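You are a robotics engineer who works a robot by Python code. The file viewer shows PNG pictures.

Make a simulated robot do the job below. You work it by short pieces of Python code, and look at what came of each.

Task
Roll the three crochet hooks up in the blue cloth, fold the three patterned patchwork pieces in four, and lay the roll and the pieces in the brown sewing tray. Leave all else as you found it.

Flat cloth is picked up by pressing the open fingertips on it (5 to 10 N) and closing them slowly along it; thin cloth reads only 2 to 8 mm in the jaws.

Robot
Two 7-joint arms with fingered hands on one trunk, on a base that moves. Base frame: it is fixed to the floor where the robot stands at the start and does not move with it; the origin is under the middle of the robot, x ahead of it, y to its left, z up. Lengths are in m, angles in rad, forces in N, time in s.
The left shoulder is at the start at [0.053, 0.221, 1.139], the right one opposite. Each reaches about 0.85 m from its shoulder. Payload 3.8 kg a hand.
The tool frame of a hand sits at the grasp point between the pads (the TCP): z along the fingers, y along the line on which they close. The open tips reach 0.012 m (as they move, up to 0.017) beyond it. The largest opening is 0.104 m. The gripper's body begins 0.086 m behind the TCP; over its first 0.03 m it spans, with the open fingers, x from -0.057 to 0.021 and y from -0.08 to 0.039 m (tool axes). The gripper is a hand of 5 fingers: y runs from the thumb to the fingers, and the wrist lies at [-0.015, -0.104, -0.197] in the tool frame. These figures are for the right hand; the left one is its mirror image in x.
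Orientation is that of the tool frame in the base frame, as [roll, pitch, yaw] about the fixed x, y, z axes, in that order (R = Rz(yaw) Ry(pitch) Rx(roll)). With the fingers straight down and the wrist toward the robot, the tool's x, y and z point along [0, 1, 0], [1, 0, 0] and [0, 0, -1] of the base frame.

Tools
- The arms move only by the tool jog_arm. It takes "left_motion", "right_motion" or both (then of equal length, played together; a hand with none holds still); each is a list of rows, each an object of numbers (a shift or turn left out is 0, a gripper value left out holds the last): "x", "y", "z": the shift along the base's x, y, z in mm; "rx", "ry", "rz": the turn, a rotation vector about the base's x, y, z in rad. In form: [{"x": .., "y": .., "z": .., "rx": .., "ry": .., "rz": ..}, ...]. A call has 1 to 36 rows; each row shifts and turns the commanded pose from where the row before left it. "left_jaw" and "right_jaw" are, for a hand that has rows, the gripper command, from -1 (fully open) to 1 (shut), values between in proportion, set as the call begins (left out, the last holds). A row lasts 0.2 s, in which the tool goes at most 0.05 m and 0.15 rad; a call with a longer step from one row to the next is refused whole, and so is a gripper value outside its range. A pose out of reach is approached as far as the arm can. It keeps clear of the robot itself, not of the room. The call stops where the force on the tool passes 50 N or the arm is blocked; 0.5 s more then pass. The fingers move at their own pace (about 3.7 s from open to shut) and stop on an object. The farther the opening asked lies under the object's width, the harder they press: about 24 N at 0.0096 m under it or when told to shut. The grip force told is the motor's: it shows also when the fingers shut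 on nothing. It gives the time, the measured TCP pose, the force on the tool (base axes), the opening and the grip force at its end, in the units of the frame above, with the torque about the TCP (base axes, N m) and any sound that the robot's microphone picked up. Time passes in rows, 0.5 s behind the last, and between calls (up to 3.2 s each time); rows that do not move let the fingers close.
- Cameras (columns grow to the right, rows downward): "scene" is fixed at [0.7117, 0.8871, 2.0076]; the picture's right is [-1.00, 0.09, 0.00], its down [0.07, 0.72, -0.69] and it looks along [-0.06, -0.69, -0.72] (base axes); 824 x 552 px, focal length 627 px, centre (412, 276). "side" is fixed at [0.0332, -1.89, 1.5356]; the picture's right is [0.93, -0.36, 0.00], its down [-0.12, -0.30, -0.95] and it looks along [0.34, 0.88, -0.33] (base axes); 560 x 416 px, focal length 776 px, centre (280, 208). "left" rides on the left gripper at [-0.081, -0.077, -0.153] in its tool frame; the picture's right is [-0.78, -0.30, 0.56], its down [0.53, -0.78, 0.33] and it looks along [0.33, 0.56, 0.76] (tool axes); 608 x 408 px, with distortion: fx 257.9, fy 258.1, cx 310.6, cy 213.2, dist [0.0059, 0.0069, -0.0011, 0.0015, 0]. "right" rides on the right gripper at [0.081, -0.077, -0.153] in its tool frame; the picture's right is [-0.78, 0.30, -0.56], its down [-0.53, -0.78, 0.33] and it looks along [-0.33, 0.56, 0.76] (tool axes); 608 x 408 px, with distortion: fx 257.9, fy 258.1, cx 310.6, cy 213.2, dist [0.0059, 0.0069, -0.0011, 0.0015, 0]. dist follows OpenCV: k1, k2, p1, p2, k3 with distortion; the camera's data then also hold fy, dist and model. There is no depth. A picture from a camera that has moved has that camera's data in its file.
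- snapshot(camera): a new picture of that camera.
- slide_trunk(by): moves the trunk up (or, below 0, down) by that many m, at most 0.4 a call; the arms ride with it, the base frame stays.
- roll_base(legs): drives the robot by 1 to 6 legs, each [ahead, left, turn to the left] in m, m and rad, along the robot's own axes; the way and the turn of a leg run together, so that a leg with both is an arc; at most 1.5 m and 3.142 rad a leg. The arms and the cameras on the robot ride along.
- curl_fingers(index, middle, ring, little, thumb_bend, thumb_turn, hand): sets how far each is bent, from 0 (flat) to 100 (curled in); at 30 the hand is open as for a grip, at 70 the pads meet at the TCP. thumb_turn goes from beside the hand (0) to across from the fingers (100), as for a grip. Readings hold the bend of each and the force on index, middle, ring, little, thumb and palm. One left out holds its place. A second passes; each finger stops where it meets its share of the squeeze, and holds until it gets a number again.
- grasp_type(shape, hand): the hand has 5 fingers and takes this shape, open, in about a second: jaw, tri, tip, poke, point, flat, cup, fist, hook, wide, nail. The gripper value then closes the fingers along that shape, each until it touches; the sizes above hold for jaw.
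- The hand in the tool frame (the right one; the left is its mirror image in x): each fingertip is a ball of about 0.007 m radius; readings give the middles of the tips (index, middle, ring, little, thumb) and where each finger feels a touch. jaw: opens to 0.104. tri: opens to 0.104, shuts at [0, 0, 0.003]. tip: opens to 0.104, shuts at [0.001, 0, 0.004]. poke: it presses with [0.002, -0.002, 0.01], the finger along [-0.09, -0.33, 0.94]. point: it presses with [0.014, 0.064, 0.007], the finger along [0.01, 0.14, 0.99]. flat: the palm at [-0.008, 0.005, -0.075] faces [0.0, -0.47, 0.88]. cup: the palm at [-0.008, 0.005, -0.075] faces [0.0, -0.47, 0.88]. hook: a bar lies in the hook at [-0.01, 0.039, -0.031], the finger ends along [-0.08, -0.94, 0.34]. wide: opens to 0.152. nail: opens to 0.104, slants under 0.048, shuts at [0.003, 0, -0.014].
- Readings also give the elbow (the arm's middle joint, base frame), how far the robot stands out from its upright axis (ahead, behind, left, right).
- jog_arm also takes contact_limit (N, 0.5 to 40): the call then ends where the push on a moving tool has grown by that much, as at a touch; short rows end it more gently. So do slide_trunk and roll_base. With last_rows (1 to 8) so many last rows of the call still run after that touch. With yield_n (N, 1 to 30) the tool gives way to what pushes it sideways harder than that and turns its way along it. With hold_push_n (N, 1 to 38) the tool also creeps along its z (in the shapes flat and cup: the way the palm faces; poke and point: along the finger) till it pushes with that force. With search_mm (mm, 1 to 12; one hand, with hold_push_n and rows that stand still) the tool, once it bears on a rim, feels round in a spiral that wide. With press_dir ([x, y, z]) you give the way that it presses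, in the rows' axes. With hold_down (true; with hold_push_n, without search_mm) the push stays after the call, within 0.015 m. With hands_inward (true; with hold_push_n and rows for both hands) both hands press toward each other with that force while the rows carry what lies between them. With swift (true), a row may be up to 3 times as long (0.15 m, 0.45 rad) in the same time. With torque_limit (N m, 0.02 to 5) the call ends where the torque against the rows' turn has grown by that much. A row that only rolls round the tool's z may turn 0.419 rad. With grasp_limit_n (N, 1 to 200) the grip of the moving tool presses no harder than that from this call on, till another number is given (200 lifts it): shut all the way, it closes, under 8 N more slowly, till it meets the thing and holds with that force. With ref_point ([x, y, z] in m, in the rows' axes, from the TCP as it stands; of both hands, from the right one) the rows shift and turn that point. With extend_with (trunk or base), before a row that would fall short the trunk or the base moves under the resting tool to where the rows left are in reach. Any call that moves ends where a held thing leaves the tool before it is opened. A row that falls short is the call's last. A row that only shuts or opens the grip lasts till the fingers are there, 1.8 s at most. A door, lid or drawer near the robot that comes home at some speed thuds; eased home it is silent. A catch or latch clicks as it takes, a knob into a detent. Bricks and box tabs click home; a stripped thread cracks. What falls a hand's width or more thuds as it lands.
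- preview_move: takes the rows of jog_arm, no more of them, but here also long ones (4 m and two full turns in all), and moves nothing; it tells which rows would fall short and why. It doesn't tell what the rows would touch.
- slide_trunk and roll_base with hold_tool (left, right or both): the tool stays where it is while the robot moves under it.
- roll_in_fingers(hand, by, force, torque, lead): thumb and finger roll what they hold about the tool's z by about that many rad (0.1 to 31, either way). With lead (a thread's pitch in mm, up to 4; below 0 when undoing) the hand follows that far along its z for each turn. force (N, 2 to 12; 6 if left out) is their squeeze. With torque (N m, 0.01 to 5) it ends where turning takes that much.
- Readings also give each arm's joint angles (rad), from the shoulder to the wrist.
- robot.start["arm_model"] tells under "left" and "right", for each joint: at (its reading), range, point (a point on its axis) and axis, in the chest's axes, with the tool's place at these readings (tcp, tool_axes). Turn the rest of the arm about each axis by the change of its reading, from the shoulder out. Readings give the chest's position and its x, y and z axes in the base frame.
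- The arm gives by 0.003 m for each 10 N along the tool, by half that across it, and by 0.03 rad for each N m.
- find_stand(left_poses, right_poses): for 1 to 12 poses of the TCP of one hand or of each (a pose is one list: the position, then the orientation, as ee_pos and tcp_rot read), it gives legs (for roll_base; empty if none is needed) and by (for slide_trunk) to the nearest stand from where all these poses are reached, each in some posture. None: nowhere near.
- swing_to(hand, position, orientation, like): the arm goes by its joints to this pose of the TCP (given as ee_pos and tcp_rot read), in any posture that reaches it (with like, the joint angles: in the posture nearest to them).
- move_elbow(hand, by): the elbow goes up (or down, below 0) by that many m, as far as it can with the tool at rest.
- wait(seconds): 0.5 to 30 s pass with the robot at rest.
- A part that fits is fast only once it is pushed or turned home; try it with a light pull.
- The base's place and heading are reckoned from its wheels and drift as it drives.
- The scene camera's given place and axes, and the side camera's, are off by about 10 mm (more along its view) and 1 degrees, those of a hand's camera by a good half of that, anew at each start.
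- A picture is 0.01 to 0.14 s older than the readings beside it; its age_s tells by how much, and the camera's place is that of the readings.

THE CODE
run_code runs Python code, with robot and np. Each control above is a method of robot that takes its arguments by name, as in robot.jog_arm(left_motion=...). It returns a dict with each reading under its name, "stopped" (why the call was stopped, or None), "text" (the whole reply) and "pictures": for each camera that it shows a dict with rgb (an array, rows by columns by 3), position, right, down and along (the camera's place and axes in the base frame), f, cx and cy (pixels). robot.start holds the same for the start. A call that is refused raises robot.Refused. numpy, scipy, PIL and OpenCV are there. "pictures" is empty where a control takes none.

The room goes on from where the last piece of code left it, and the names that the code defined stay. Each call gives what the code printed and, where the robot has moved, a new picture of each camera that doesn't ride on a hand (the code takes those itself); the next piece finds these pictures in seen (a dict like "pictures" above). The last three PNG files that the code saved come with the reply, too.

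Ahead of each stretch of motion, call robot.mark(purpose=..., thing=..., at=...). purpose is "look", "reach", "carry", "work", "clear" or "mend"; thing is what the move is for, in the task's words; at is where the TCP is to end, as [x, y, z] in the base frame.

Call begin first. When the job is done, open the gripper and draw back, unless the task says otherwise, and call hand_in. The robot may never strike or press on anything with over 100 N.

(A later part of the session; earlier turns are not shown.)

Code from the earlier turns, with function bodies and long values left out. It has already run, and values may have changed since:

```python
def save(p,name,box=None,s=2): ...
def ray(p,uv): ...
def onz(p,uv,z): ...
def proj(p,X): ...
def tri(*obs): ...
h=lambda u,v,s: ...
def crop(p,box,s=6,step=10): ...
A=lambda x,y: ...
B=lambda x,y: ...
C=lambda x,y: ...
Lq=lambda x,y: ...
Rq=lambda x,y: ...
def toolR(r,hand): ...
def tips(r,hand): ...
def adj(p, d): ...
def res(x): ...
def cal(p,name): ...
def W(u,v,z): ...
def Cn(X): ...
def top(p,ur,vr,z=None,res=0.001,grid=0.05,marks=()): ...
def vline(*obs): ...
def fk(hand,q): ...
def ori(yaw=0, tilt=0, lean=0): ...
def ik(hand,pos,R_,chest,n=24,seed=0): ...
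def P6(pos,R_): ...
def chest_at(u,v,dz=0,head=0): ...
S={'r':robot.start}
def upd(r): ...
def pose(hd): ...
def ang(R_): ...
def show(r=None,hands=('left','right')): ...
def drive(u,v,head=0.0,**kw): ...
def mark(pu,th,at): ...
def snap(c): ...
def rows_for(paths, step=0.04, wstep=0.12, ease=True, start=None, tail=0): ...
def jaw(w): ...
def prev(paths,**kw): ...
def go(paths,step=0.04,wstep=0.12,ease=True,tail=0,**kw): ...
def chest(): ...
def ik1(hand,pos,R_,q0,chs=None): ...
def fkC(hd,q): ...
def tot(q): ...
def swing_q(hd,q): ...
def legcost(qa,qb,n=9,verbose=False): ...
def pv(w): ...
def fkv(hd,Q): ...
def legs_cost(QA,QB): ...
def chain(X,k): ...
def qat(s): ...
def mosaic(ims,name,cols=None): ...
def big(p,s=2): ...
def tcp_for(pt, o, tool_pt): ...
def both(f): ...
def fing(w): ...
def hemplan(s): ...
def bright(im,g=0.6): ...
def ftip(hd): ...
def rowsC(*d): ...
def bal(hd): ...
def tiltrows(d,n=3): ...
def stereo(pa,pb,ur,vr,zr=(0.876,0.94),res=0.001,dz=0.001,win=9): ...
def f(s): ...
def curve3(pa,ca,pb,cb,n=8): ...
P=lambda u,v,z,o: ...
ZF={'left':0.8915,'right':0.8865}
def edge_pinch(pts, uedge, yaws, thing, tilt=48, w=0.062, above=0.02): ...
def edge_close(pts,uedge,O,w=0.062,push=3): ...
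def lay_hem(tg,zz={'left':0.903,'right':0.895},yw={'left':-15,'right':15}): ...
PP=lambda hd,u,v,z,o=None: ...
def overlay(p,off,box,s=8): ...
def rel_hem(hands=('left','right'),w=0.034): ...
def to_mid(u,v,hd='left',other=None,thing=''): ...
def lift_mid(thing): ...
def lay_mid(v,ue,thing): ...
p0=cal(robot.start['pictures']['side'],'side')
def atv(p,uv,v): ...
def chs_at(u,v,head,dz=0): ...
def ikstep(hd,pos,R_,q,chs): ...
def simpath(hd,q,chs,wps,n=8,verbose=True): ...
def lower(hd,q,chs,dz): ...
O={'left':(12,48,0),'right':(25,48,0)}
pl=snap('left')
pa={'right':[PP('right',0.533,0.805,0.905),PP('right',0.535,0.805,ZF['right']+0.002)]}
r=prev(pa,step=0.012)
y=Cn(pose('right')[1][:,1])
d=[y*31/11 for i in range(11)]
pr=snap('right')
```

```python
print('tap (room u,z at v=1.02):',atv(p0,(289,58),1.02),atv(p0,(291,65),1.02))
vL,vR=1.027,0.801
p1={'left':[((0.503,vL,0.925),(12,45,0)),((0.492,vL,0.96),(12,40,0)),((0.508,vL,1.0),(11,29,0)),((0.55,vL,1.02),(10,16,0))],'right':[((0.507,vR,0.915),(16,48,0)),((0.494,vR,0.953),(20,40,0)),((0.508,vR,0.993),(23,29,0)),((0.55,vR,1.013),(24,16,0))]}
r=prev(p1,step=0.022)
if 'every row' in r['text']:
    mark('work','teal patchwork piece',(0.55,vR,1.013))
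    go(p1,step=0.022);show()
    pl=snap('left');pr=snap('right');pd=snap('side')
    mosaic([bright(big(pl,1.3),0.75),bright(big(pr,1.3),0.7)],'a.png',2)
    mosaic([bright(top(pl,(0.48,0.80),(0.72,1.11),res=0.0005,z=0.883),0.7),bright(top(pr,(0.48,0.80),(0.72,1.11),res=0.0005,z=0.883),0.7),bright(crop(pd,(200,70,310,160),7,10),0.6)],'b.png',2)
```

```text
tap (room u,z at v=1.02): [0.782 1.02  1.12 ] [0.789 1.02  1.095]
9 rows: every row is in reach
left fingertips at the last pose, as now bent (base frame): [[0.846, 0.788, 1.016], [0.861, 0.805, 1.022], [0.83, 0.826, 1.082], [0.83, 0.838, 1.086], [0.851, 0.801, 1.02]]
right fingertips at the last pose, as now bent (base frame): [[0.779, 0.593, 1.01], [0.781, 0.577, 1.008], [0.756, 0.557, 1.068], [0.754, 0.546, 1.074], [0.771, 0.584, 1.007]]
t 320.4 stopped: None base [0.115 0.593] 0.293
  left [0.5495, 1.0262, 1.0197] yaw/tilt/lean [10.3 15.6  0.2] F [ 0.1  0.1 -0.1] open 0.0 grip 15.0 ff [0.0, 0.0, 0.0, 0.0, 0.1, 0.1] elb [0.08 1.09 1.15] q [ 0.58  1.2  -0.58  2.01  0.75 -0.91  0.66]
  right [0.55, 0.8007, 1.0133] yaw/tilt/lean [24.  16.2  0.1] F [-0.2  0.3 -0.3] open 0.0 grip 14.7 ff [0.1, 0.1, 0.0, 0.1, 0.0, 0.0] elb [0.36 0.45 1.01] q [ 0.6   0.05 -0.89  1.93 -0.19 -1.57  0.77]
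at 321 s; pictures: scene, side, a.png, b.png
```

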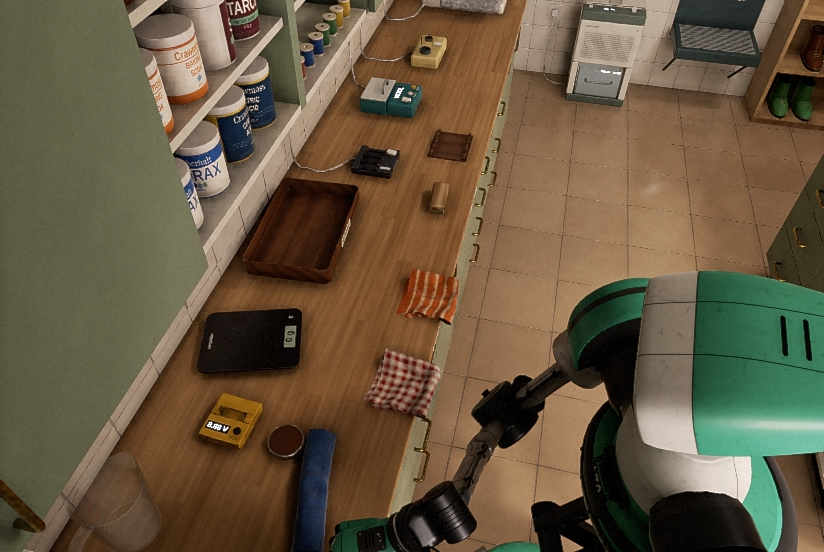

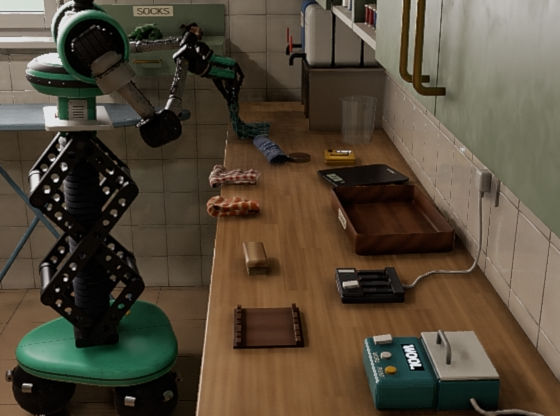

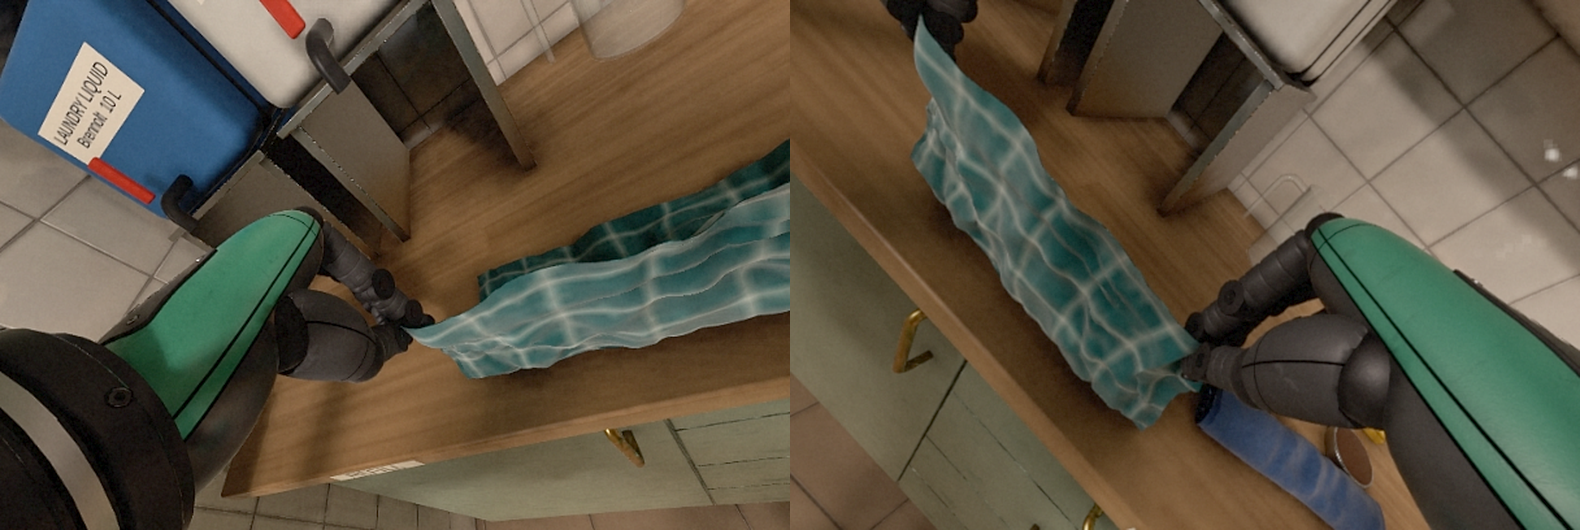

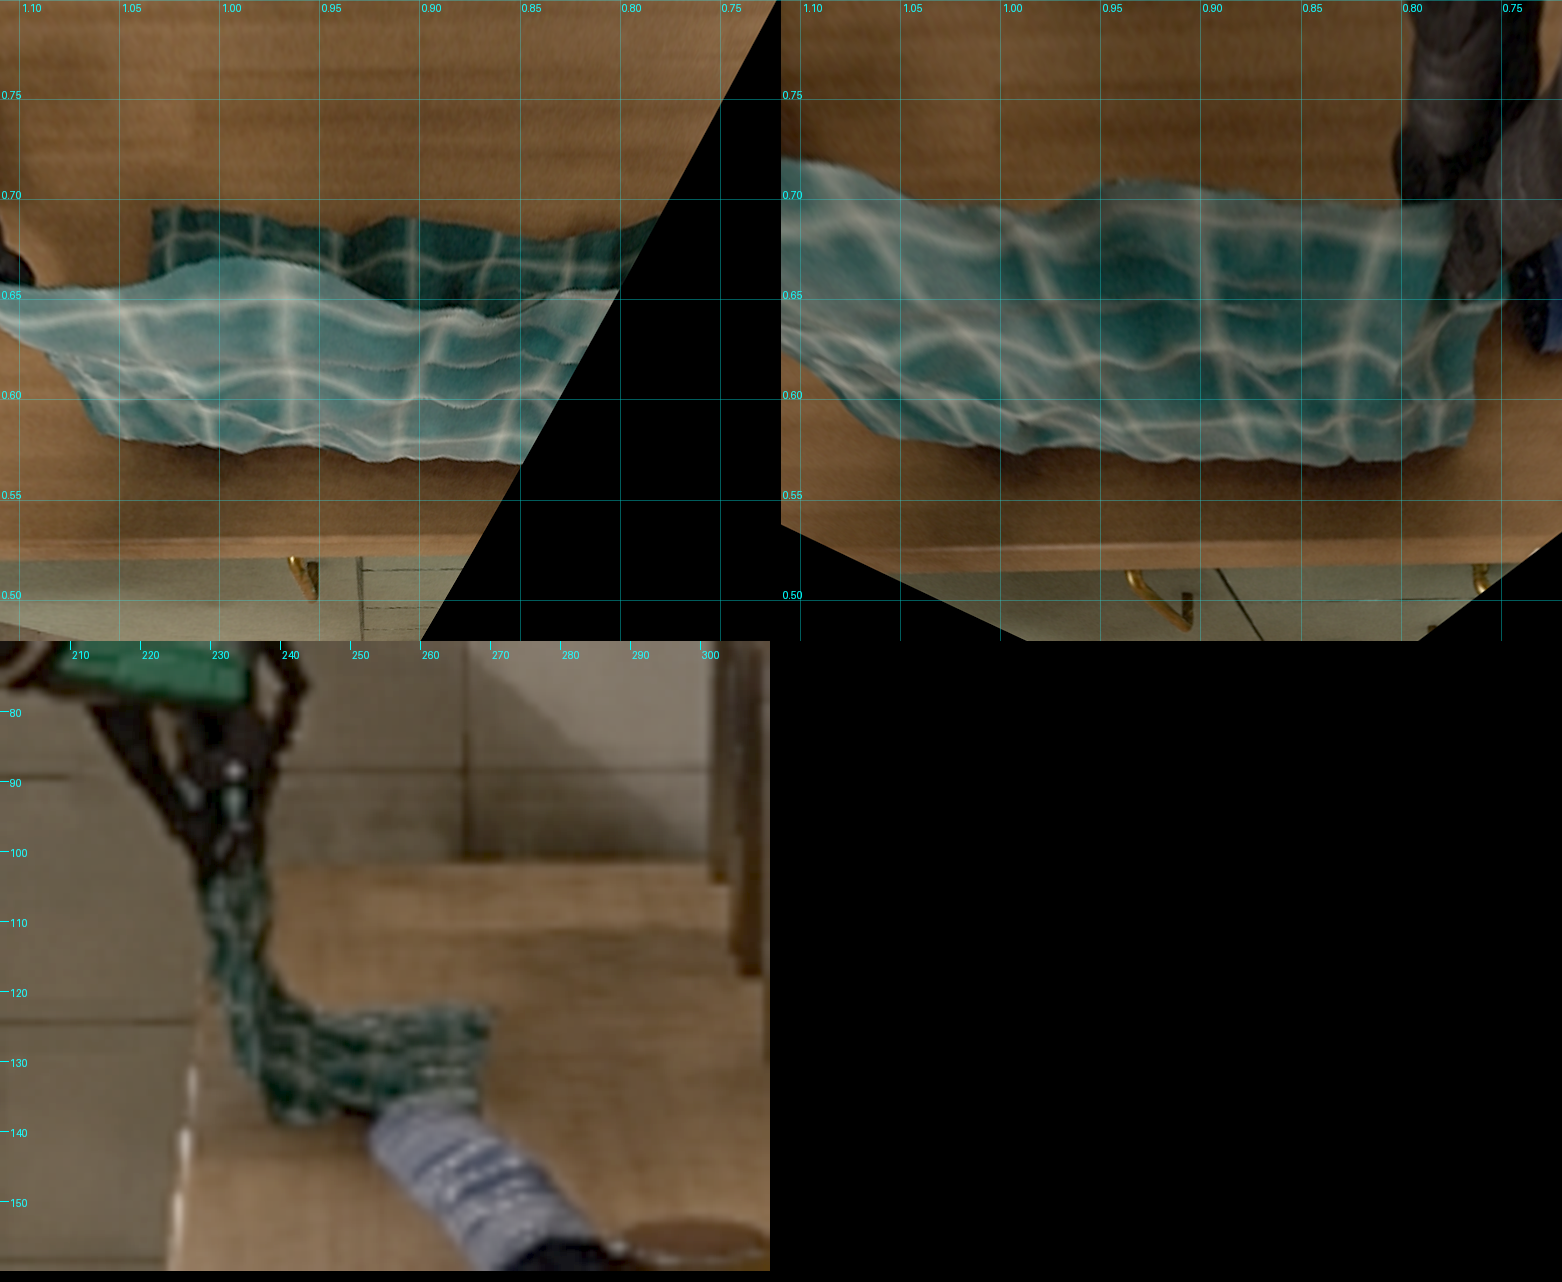

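```python
show()
tg={'left':(0.668,1.019),'right':(0.666,0.793)};zz={'left':0.903,'right':0.894};yw={'left':6,'right':22}
pe={hd:[((p[0]-0.055,p[1],zz[hd]+0.075),(yw[hd]+1,2,0)),((p[0]-0.008,p[1],zz[hd]+0.02),(yw[hd],-9,0)),((p[0],p[1],zz[hd]),(yw[hd],-12,0))] for hd,p in tg.items()}
ps_={hd:pe[hd]+[((tg[hd][0]+0.046,tg[hd][1]+(-0.006 if hd=='left' else 0.006),zz[hd]+0.006),(yw[hd],-5,0))] for hd in tg}
prev(ps_,step=0.025)
for hd in ps_: simpath(hd,S['r'][hd+'_joint angles'],chest(),[(str(i),)+w for i,w in enumerate(ps_[hd])])
```

```text
t 320.4 stopped: None base [0.115 0.593] 0.293
  left [0.5495, 1.0262, 1.0197] yaw/tilt/lean [10.3 15.6  0.2] F [ 0.1  0.1 -0.1] open 0.0 grip 15.0 ff [0.0, 0.0, 0.0, 0.0, 0.1, 0.1] elb [0.08 1.09 1.15] q [ 0.58  1.2  -0.58  2.01  0.75 -0.91  0.66]
  right [0.55, 0.8007, 1.0133] yaw/tilt/lean [24.  16.2  0.1] F [-0.2  0.3 -0.3] open 0.0 grip 14.7 ff [0.1, 0.1, 0.0, 0.1, 0.0, 0.0] elb [0.36 0.45 1.01] q [ 0.6   0.05 -0.89  1.93 -0.19 -1.57  0.77]
11 rows: every row is in reach
left fingertips at the last pose, as now bent (base frame): [[0.996, 0.724, 0.906], [1.014, 0.74, 0.907], [1.007, 0.757, 0.975], [1.009, 0.769, 0.979], [1.003, 0.736, 0.909]]
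right fingertips at the last pose, as now bent (base frame): [[0.929, 0.541, 0.896], [0.931, 0.523, 0.894], [0.933, 0.506, 0.966], [0.932, 0.494, 0.971], [0.923, 0.531, 0.897]]
  l 0        err 0.000 elb [0.18 1.06 1.12] maxv 1.09 q [ 0.87  0.84 -0.73  1.58  0.87 -1.13  0.34]
  l 1        err 0.000 elb [0.26 1.01 1.12] maxv 1.05 q [ 1.06  0.54 -0.83  1.06  0.89 -1.18  0.13]
  l 2        err 0.000 elb [0.28 0.99 1.13] maxv 1.00 q [ 1.1   0.46 -0.85  0.88  0.9  -1.16  0.06]
  l 3        err 0.000 elb [0.3  0.96 1.14] maxv 0.99 q [ 1.16  0.35 -0.85  0.7   0.88 -1.    0.01]
  r 0        err 0.000 elb [0.38 0.47 1.03] maxv 0.47 q [ 0.71 -0.   -0.74  1.61  0.04 -1.55  0.65]
  r 1        err 0.000 elb [0.4  0.49 1.06] maxv 0.49 q [ 0.84 -0.08 -0.66  1.18  0.16 -1.44  0.56]
  r 2        err 0.000 elb [0.41 0.5  1.07] maxv 0.50 q [ 0.89 -0.11 -0.64  1.03  0.18 -1.4   0.53]
  r 3        err 0.000 elb [0.42 0.51 1.08] maxv 0.51 q [ 0.95 -0.12 -0.64  0.91  0.16 -1.23  0.51]
at 321 s; pictures: scene, side
```

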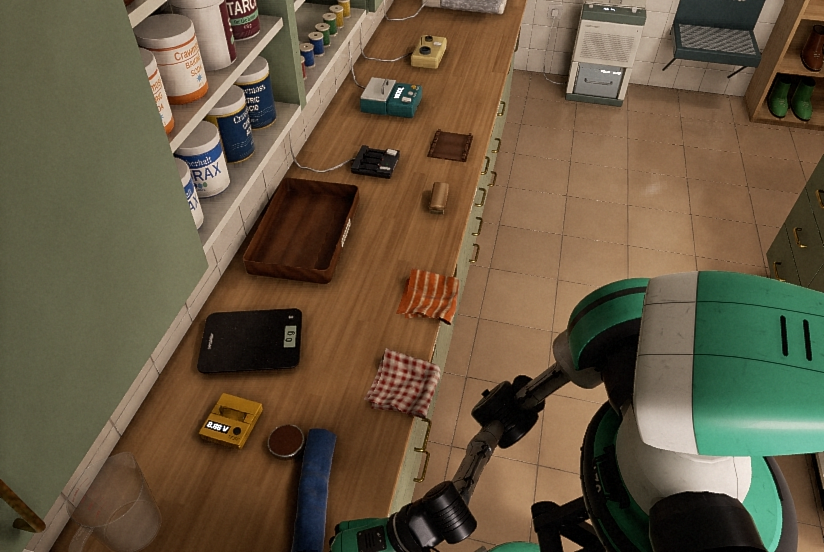

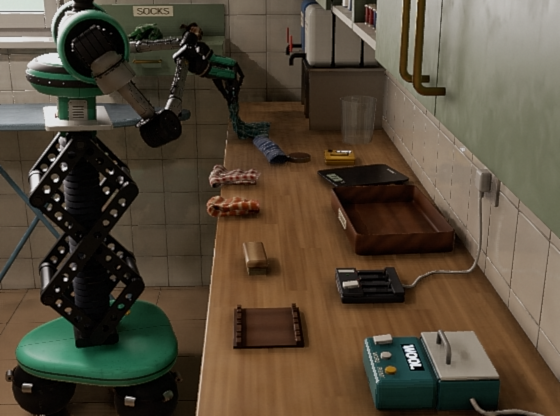

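```python
mark('work','teal patchwork piece',(0.666,0.793,0.894))
go(pe,step=0.025);show()
pl=snap('left');pr=snap('right');pd=snap('side')
mosaic([bright(big(pl,1.3),0.7),bright(big(pr,1.3),0.7)],'a.png',2)
mosaic([bright(top(pl,(0.52,0.76),(0.72,1.11),res=0.0005,z=0.883),0.7),bright(top(pr,(0.52,0.76),(0.72,1.11),res=0.0005,z=0.883),0.7),bright(crop(pd,(200,40,320,160),5,10),0.6)],'b.png',2)
```

```text
t 322.8 stopped: None base [0.115 0.593] 0.293
  left [0.6686, 1.0197, 0.9034] yaw/tilt/lean [  6. -12.  -0.] F [ 0.7  0.  -0.3] open 0.0 grip 14.7 ff [0.0, 0.0, 0.1, 0.0, 0.0, 0.0] elb [0.28 0.99 1.13] q [ 1.1   0.46 -0.84  0.88  0.89 -1.17  0.06]
  right [0.6659, 0.793, 0.8947] yaw/tilt/lean [ 22.4 -12.    0.1] F [0.1 0.4 0.3] open 0.0 grip 15.4 ff [0.0, 0.0, 0.0, 0.0, 0.1, 0.1] elb [0.43 0.49 1.08] q [ 0.97 -0.02 -0.84  1.04  0.38 -1.37  0.63]
at 323 s; pictures: scene, side, a.png, b.png
```

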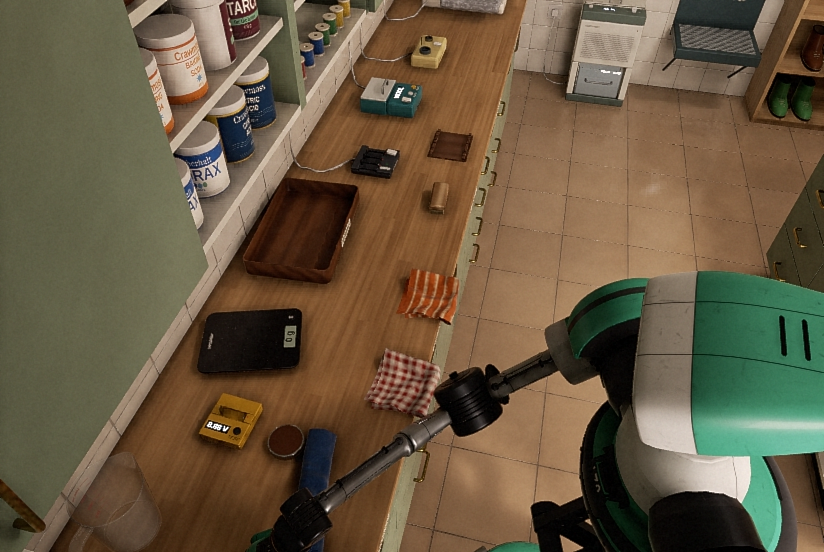

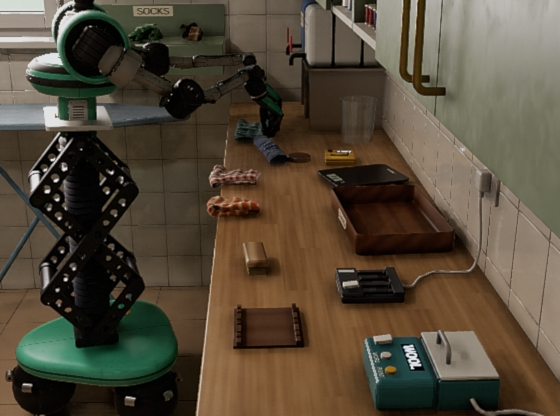

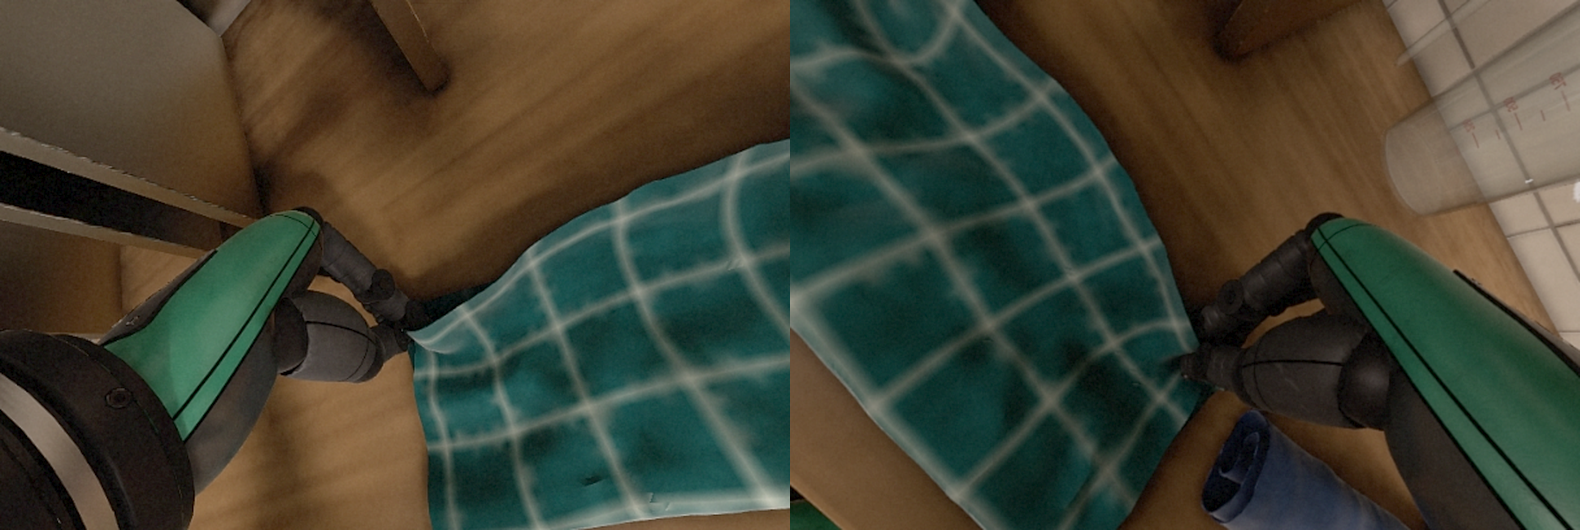

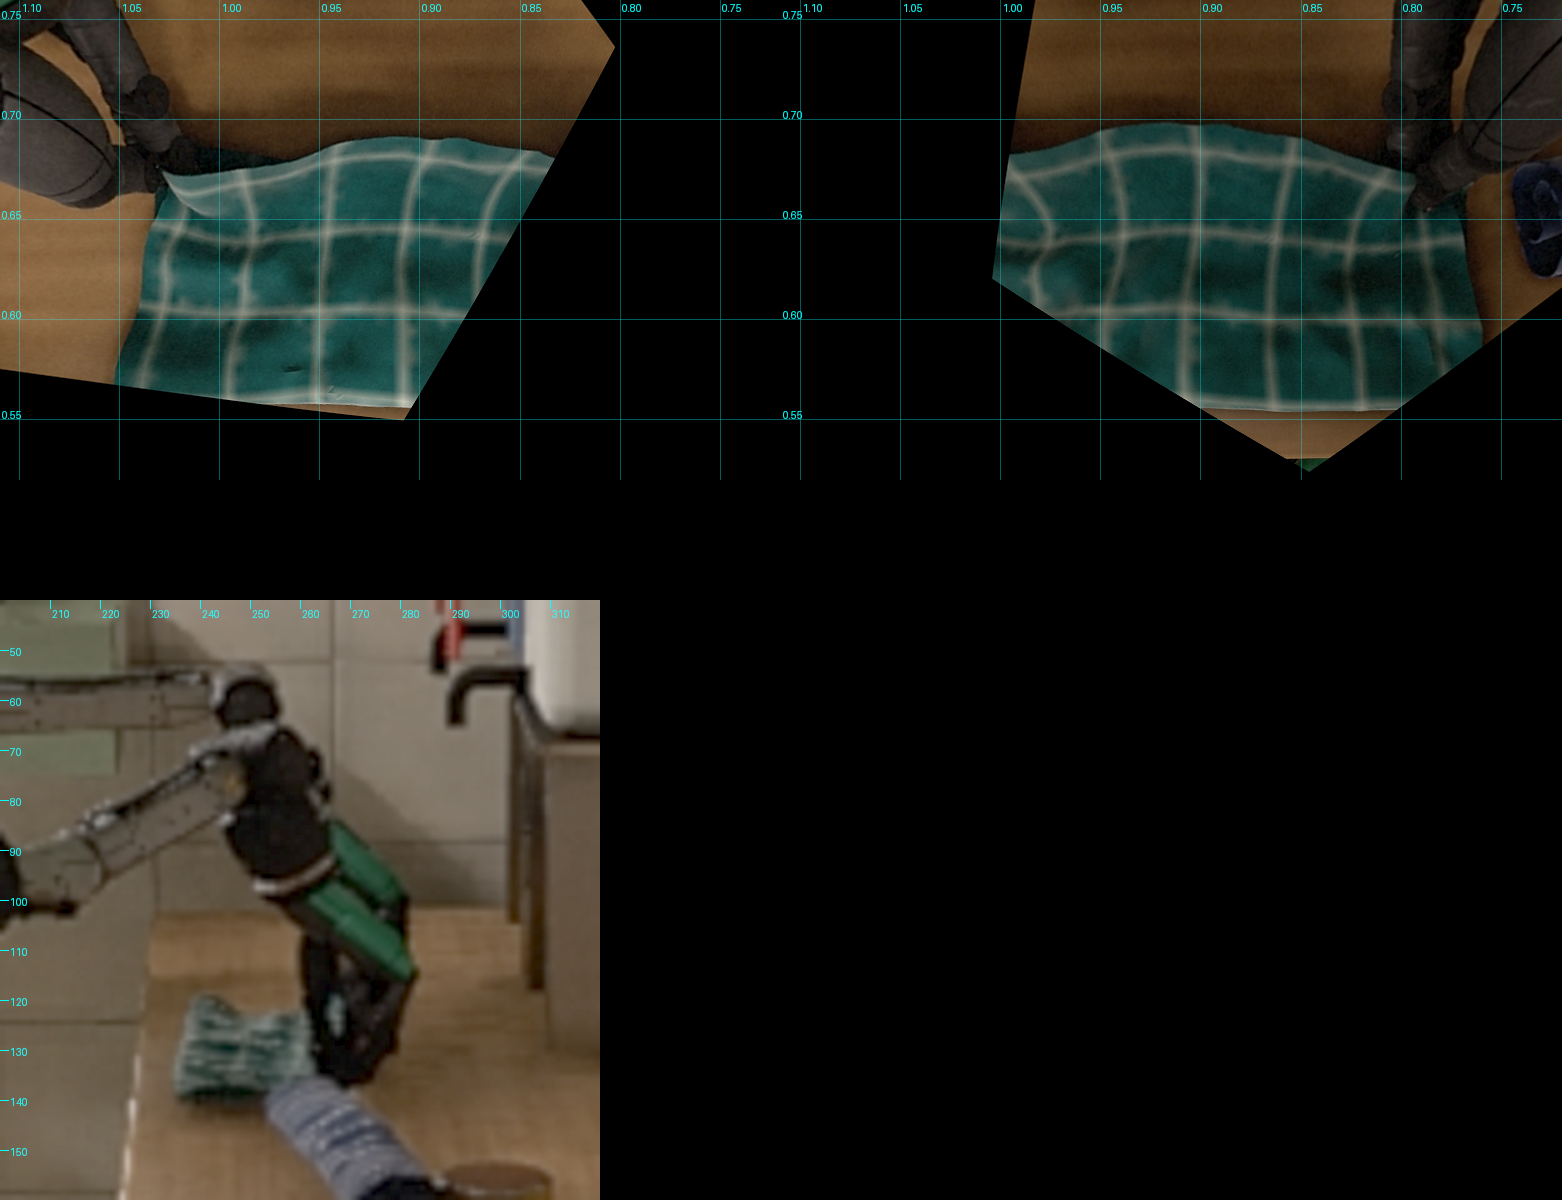

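```python
mark('clear','teal patchwork piece',(0.70,0.797,0.905))
mm={}
for hd,s in (('left',1),('right',-1)):
    mm[hd+'_motion']=rowsC((0,0,0.5),(2,0,0.5),(4,-s*0.5,0.5),(5,-s*0.5,0.5),(6,-s*1,0.5),(7,-s*1,1),(7,-s*1,2),(4,0,6));mm[hd+'_jaw']=jaw(0.034)
upd(robot.jog_arm(**mm));show()
pl=snap('left');pr=snap('right');pd=snap('side')
mosaic([bright(big(pl,1.3),0.7),bright(big(pr,1.3),0.7)],'a.png',2)
mosaic([bright(top(pl,(0.52,0.76),(0.72,1.11),res=0.0005,z=0.887),0.7),bright(top(pr,(0.52,0.76),(0.72,1.11),res=0.0005,z=0.887),0.7),bright(crop(pd,(200,40,320,160),5,10),0.6)],'b.png',2)
```

```text
t 325.7 stopped: None base [0.115 0.593] 0.293
  left [0.7033, 1.015, 0.9147] yaw/tilt/lean [  6.  -11.9  -0.1] F [ 0.6  0.2 -0.4] open 0.0354 grip 0.1 ff [0.0, 0.0, 0.1, 0.0, 0.1, 0.0] elb [0.32 0.95 1.16] q [ 1.25  0.28 -0.85  0.53  0.9  -1.1  -0.06]
  right [0.701, 0.797, 0.9054] yaw/tilt/lean [ 22.3 -12.    0.2] F [ 0.4  0.3 -0.1] open 0.0354 grip 0.0 ff [0.0, 0.0, 0.1, 0.1, 0.1, 0.1] elb [0.45 0.5  1.13] q [ 1.16 -0.04 -1.    0.8   0.6  -1.25  0.62]
at 326 s; pictures: scene, side, a.png, b.png
```

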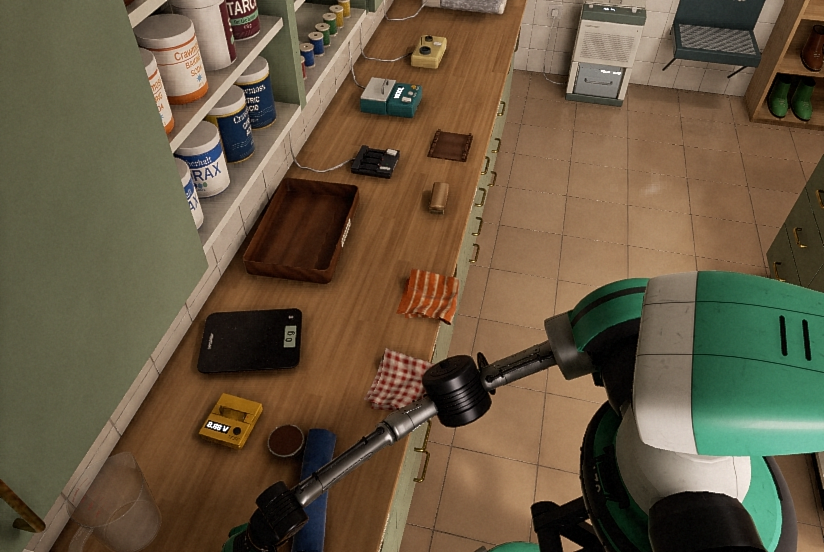

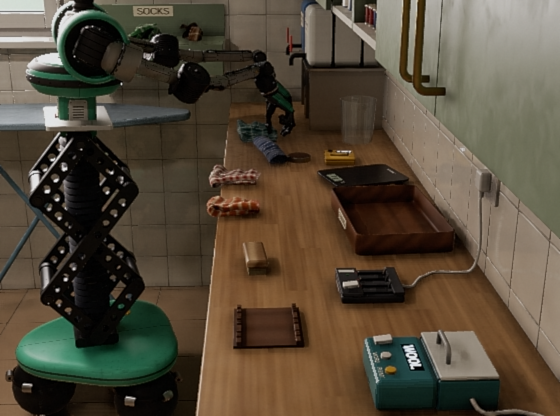

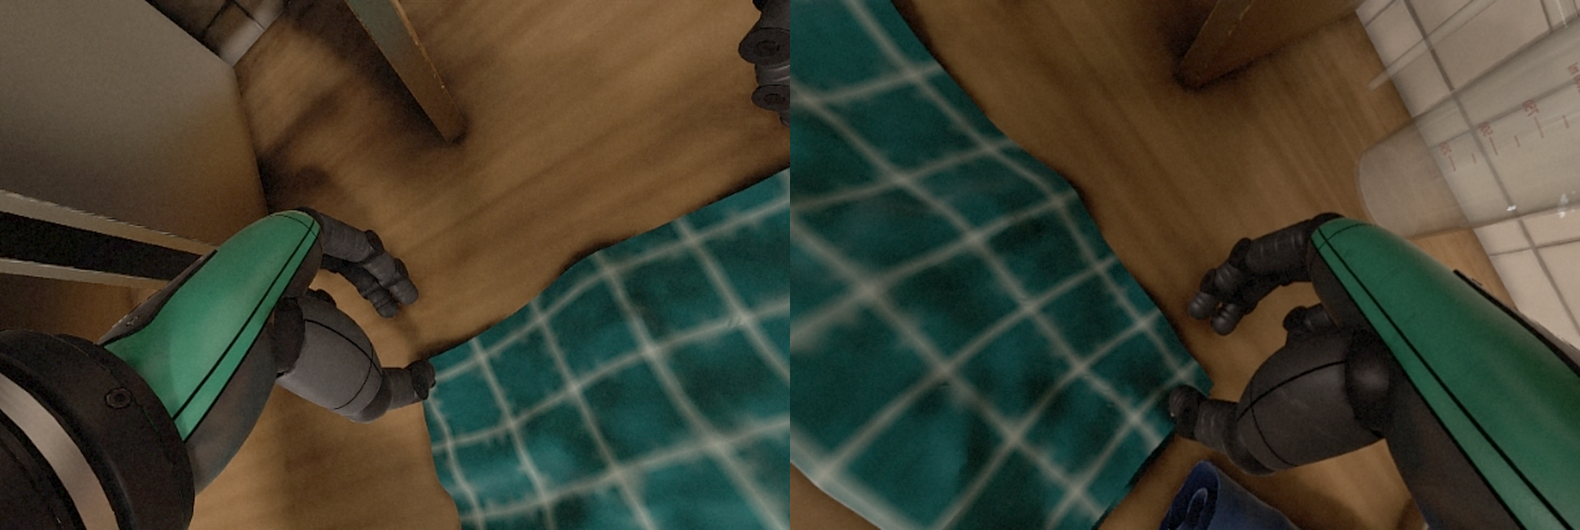

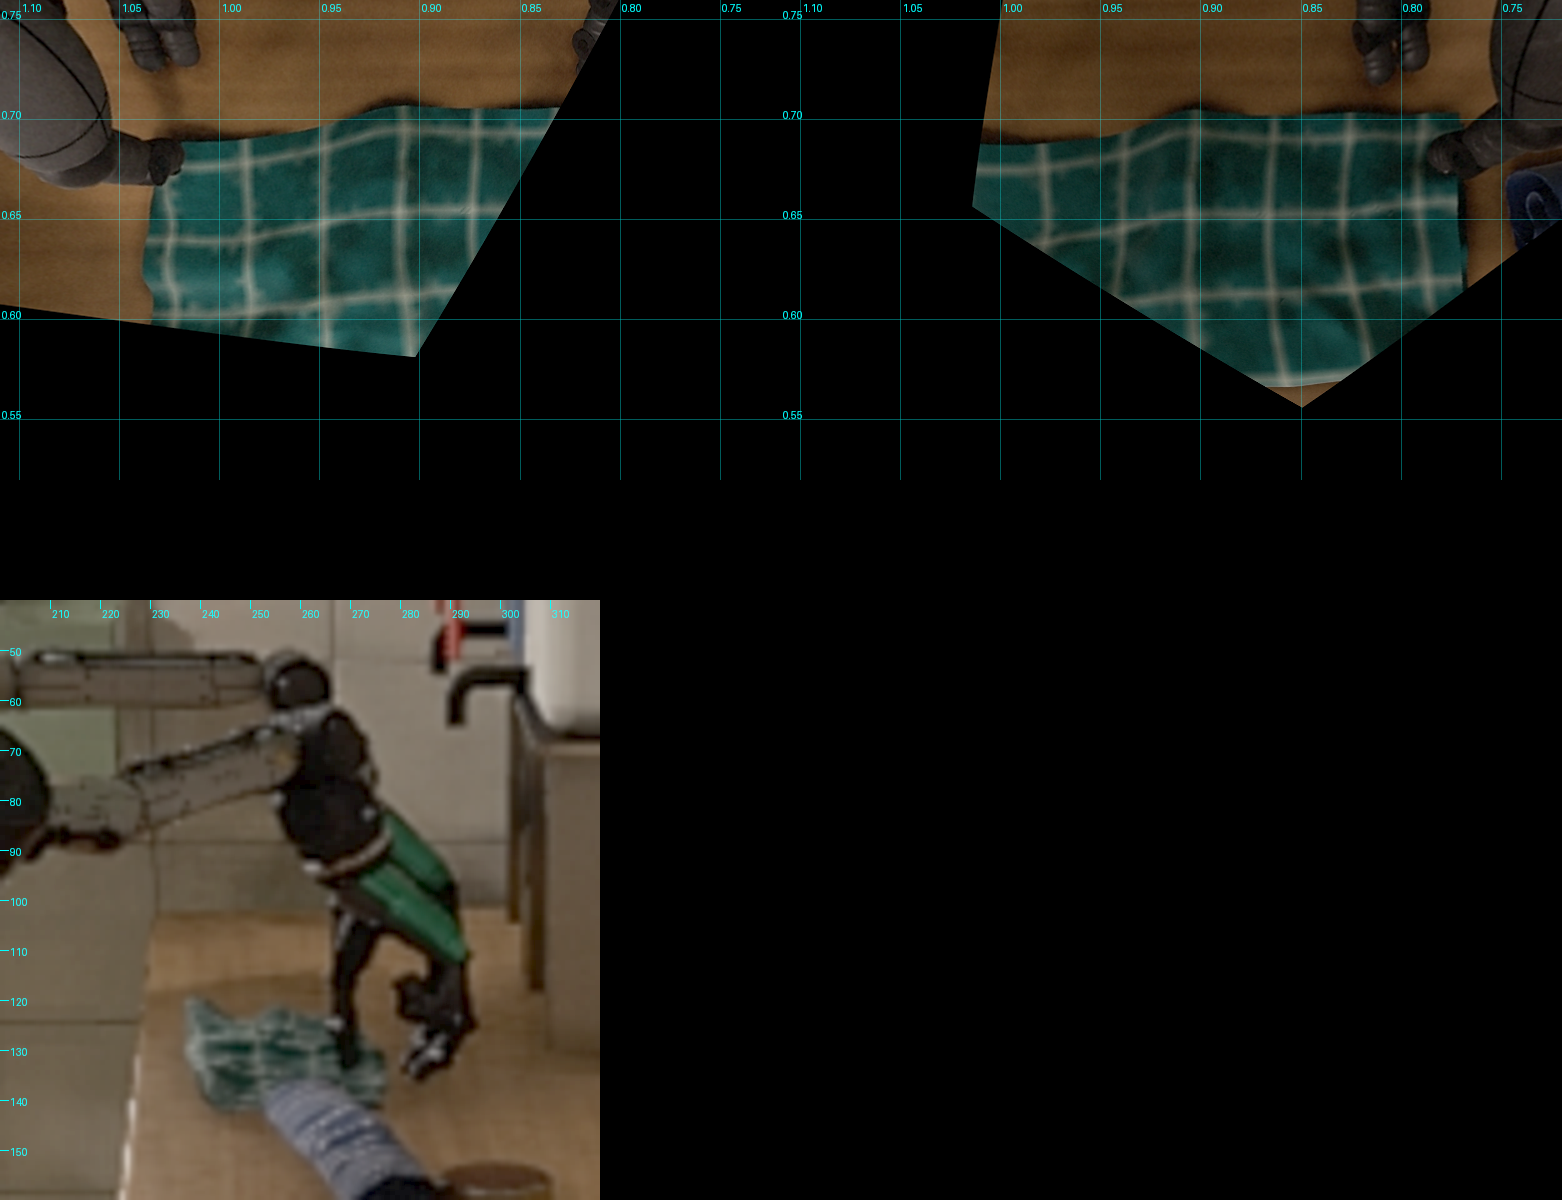

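```python
ps=snap('scene')
mosaic([bright(top(ps,(0.78,1.14),(-0.33,0.17),res=0.0007,z=0.935),0.6),bright(top(ps,(0.78,1.14),(-0.33,0.17),res=0.0007,z=0.886),0.6)],'a.png',2)
mosaic([bright(crop(pd,(320,170,470,270),6,10),0.6),bright(crop(ps,(230,165,380,295),5,10),0.6)],'b.png',2)
bright(crop(pd,(0,120,260,416),3,20),0.7).save('c.png')
```

```text
at 326 s; pictures: a.png, b.png, c.png
```

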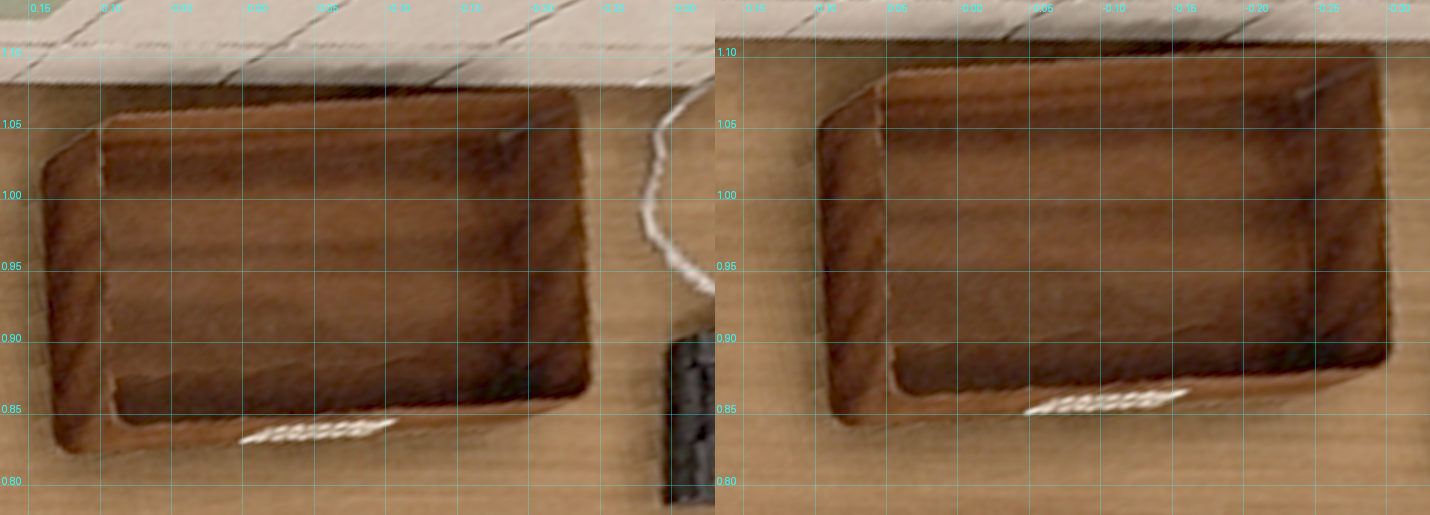

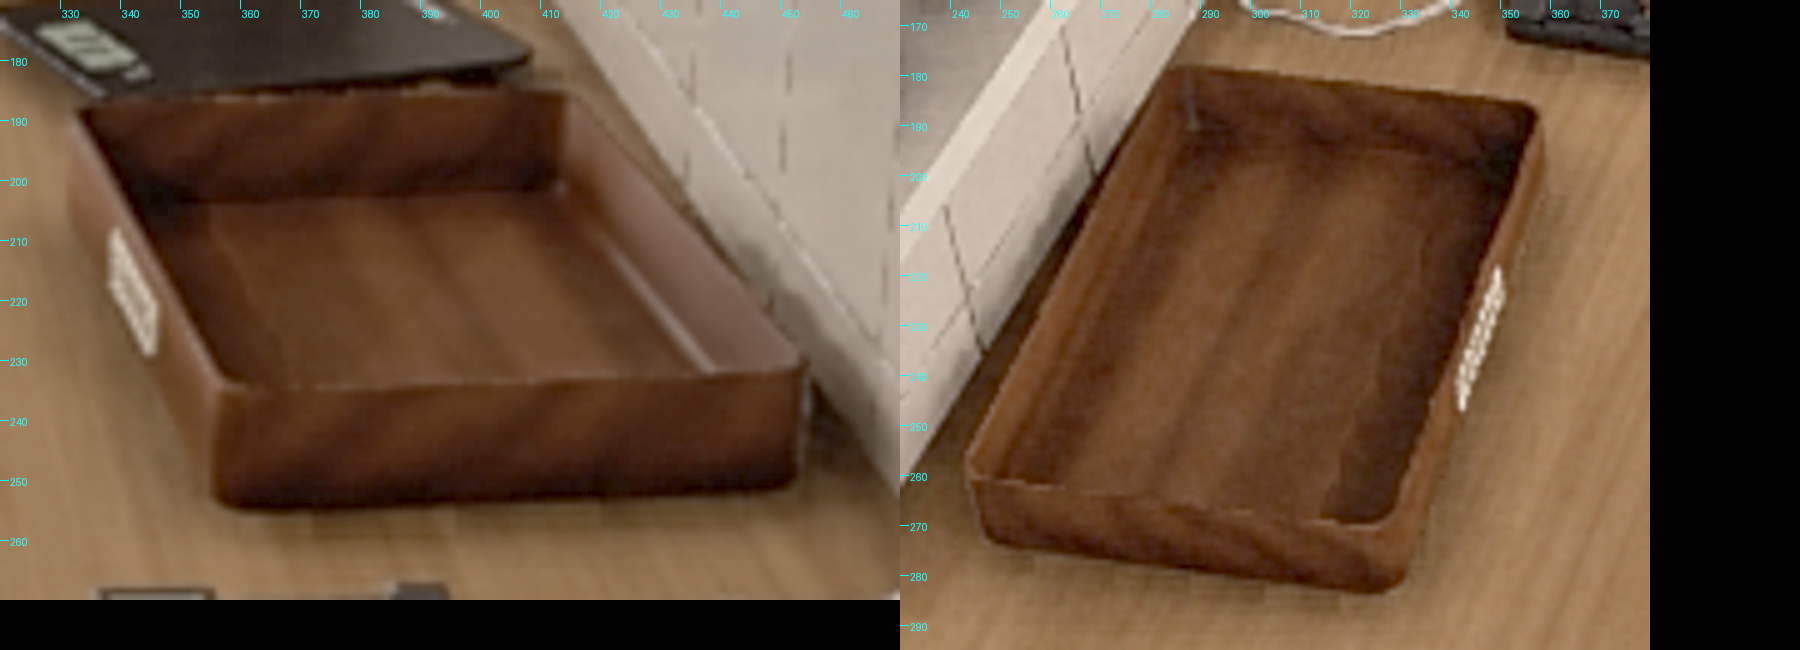

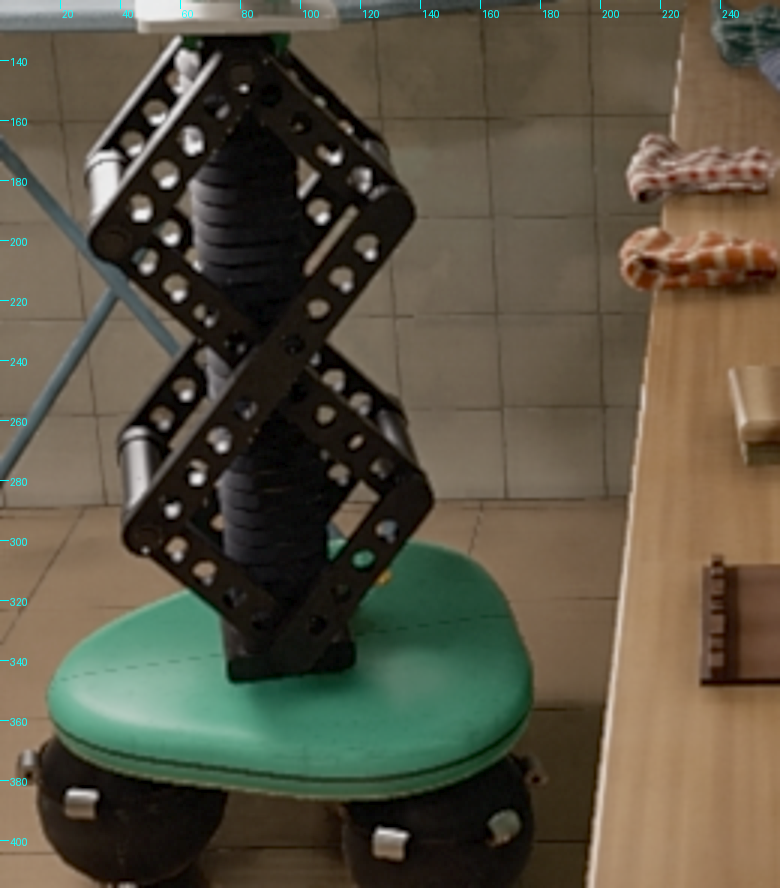

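```python
pa={'left':[((0.69,1.008,0.95),(0,-8,0)),((0.63,0.955,0.965),(-50,0,0)),((0.585,0.903,0.945),(-90,0.3,0))],
    'right':[((0.69,0.79,0.945),(22,-8,0)),((0.66,0.71,0.985),(18,2,0)),((0.635,0.635,0.985),(15,6,0))]}
r=prev(pa,step=0.035,wstep=0.14)
if 'every row' in r['text']:
    mark('reach','teal patchwork piece',(0.632,0.903,0.896))
    go(pa,step=0.035,wstep=0.14,left_jaw=jaw(0.056),right_jaw=jaw(0.075))
    drive(0.163,0.593,0.293);show()
    pl=snap('left');pr=snap('right');pd=snap('side')
    mosaic([bright(big(pl,1.3),0.7),bright(big(pr,1.3),0.7)],'a.png',2)
    mosaic([bright(top(pl,(0.52,0.80),(0.66,1.08),res=0.0005,z=0.887),0.7),bright(top(pr,(0.52,0.84),(0.45,1.08),res=0.0007,z=0.887),0.7)],'b.png',2)
```

```text
15 rows: every row is in reach
left fingertips at the last pose, as now bent (base frame): [[0.827, 0.65, 0.941], [0.843, 0.644, 0.941], [0.869, 0.67, 1.0], [0.879, 0.666, 1.007], [0.85, 0.694, 0.942]]
right fingertips at the last pose, as now bent (base frame): [[0.829, 0.407, 0.984], [0.828, 0.389, 0.984], [0.79, 0.376, 1.04], [0.788, 0.364, 1.046], [0.78, 0.402, 0.98]]
t 330.8 stopped: None base [0.163 0.597] 0.29
  left [0.633, 0.9039, 0.9453] yaw/tilt/lean [-90.1   0.2  -0.2] F [0.1 0.  0. ] open 0.0543 grip 0.1 ff [0.0, 0.0, 0.1, 0.1, 0.0, 0.1] elb [0.32 0.99 1.12] q [ 1.07  0.47 -0.78  1.02  1.54 -1.66 -1.48]
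  right [0.6831, 0.6353, 0.9855] yaw/tilt/lean [14.7  6.1 -0.3] F [0.  0.2 0.3] open 0.0737 grip 0.0 ff [0.1, 0.0, 0.0, 0.0, 0.0, 0.1] elb [0.47 0.28 1.09] q [ 0.85  0.68 -0.94  2.02  0.4  -1.49  1.02]
at 331 s; pictures: scene, side, a.png, b.png
```

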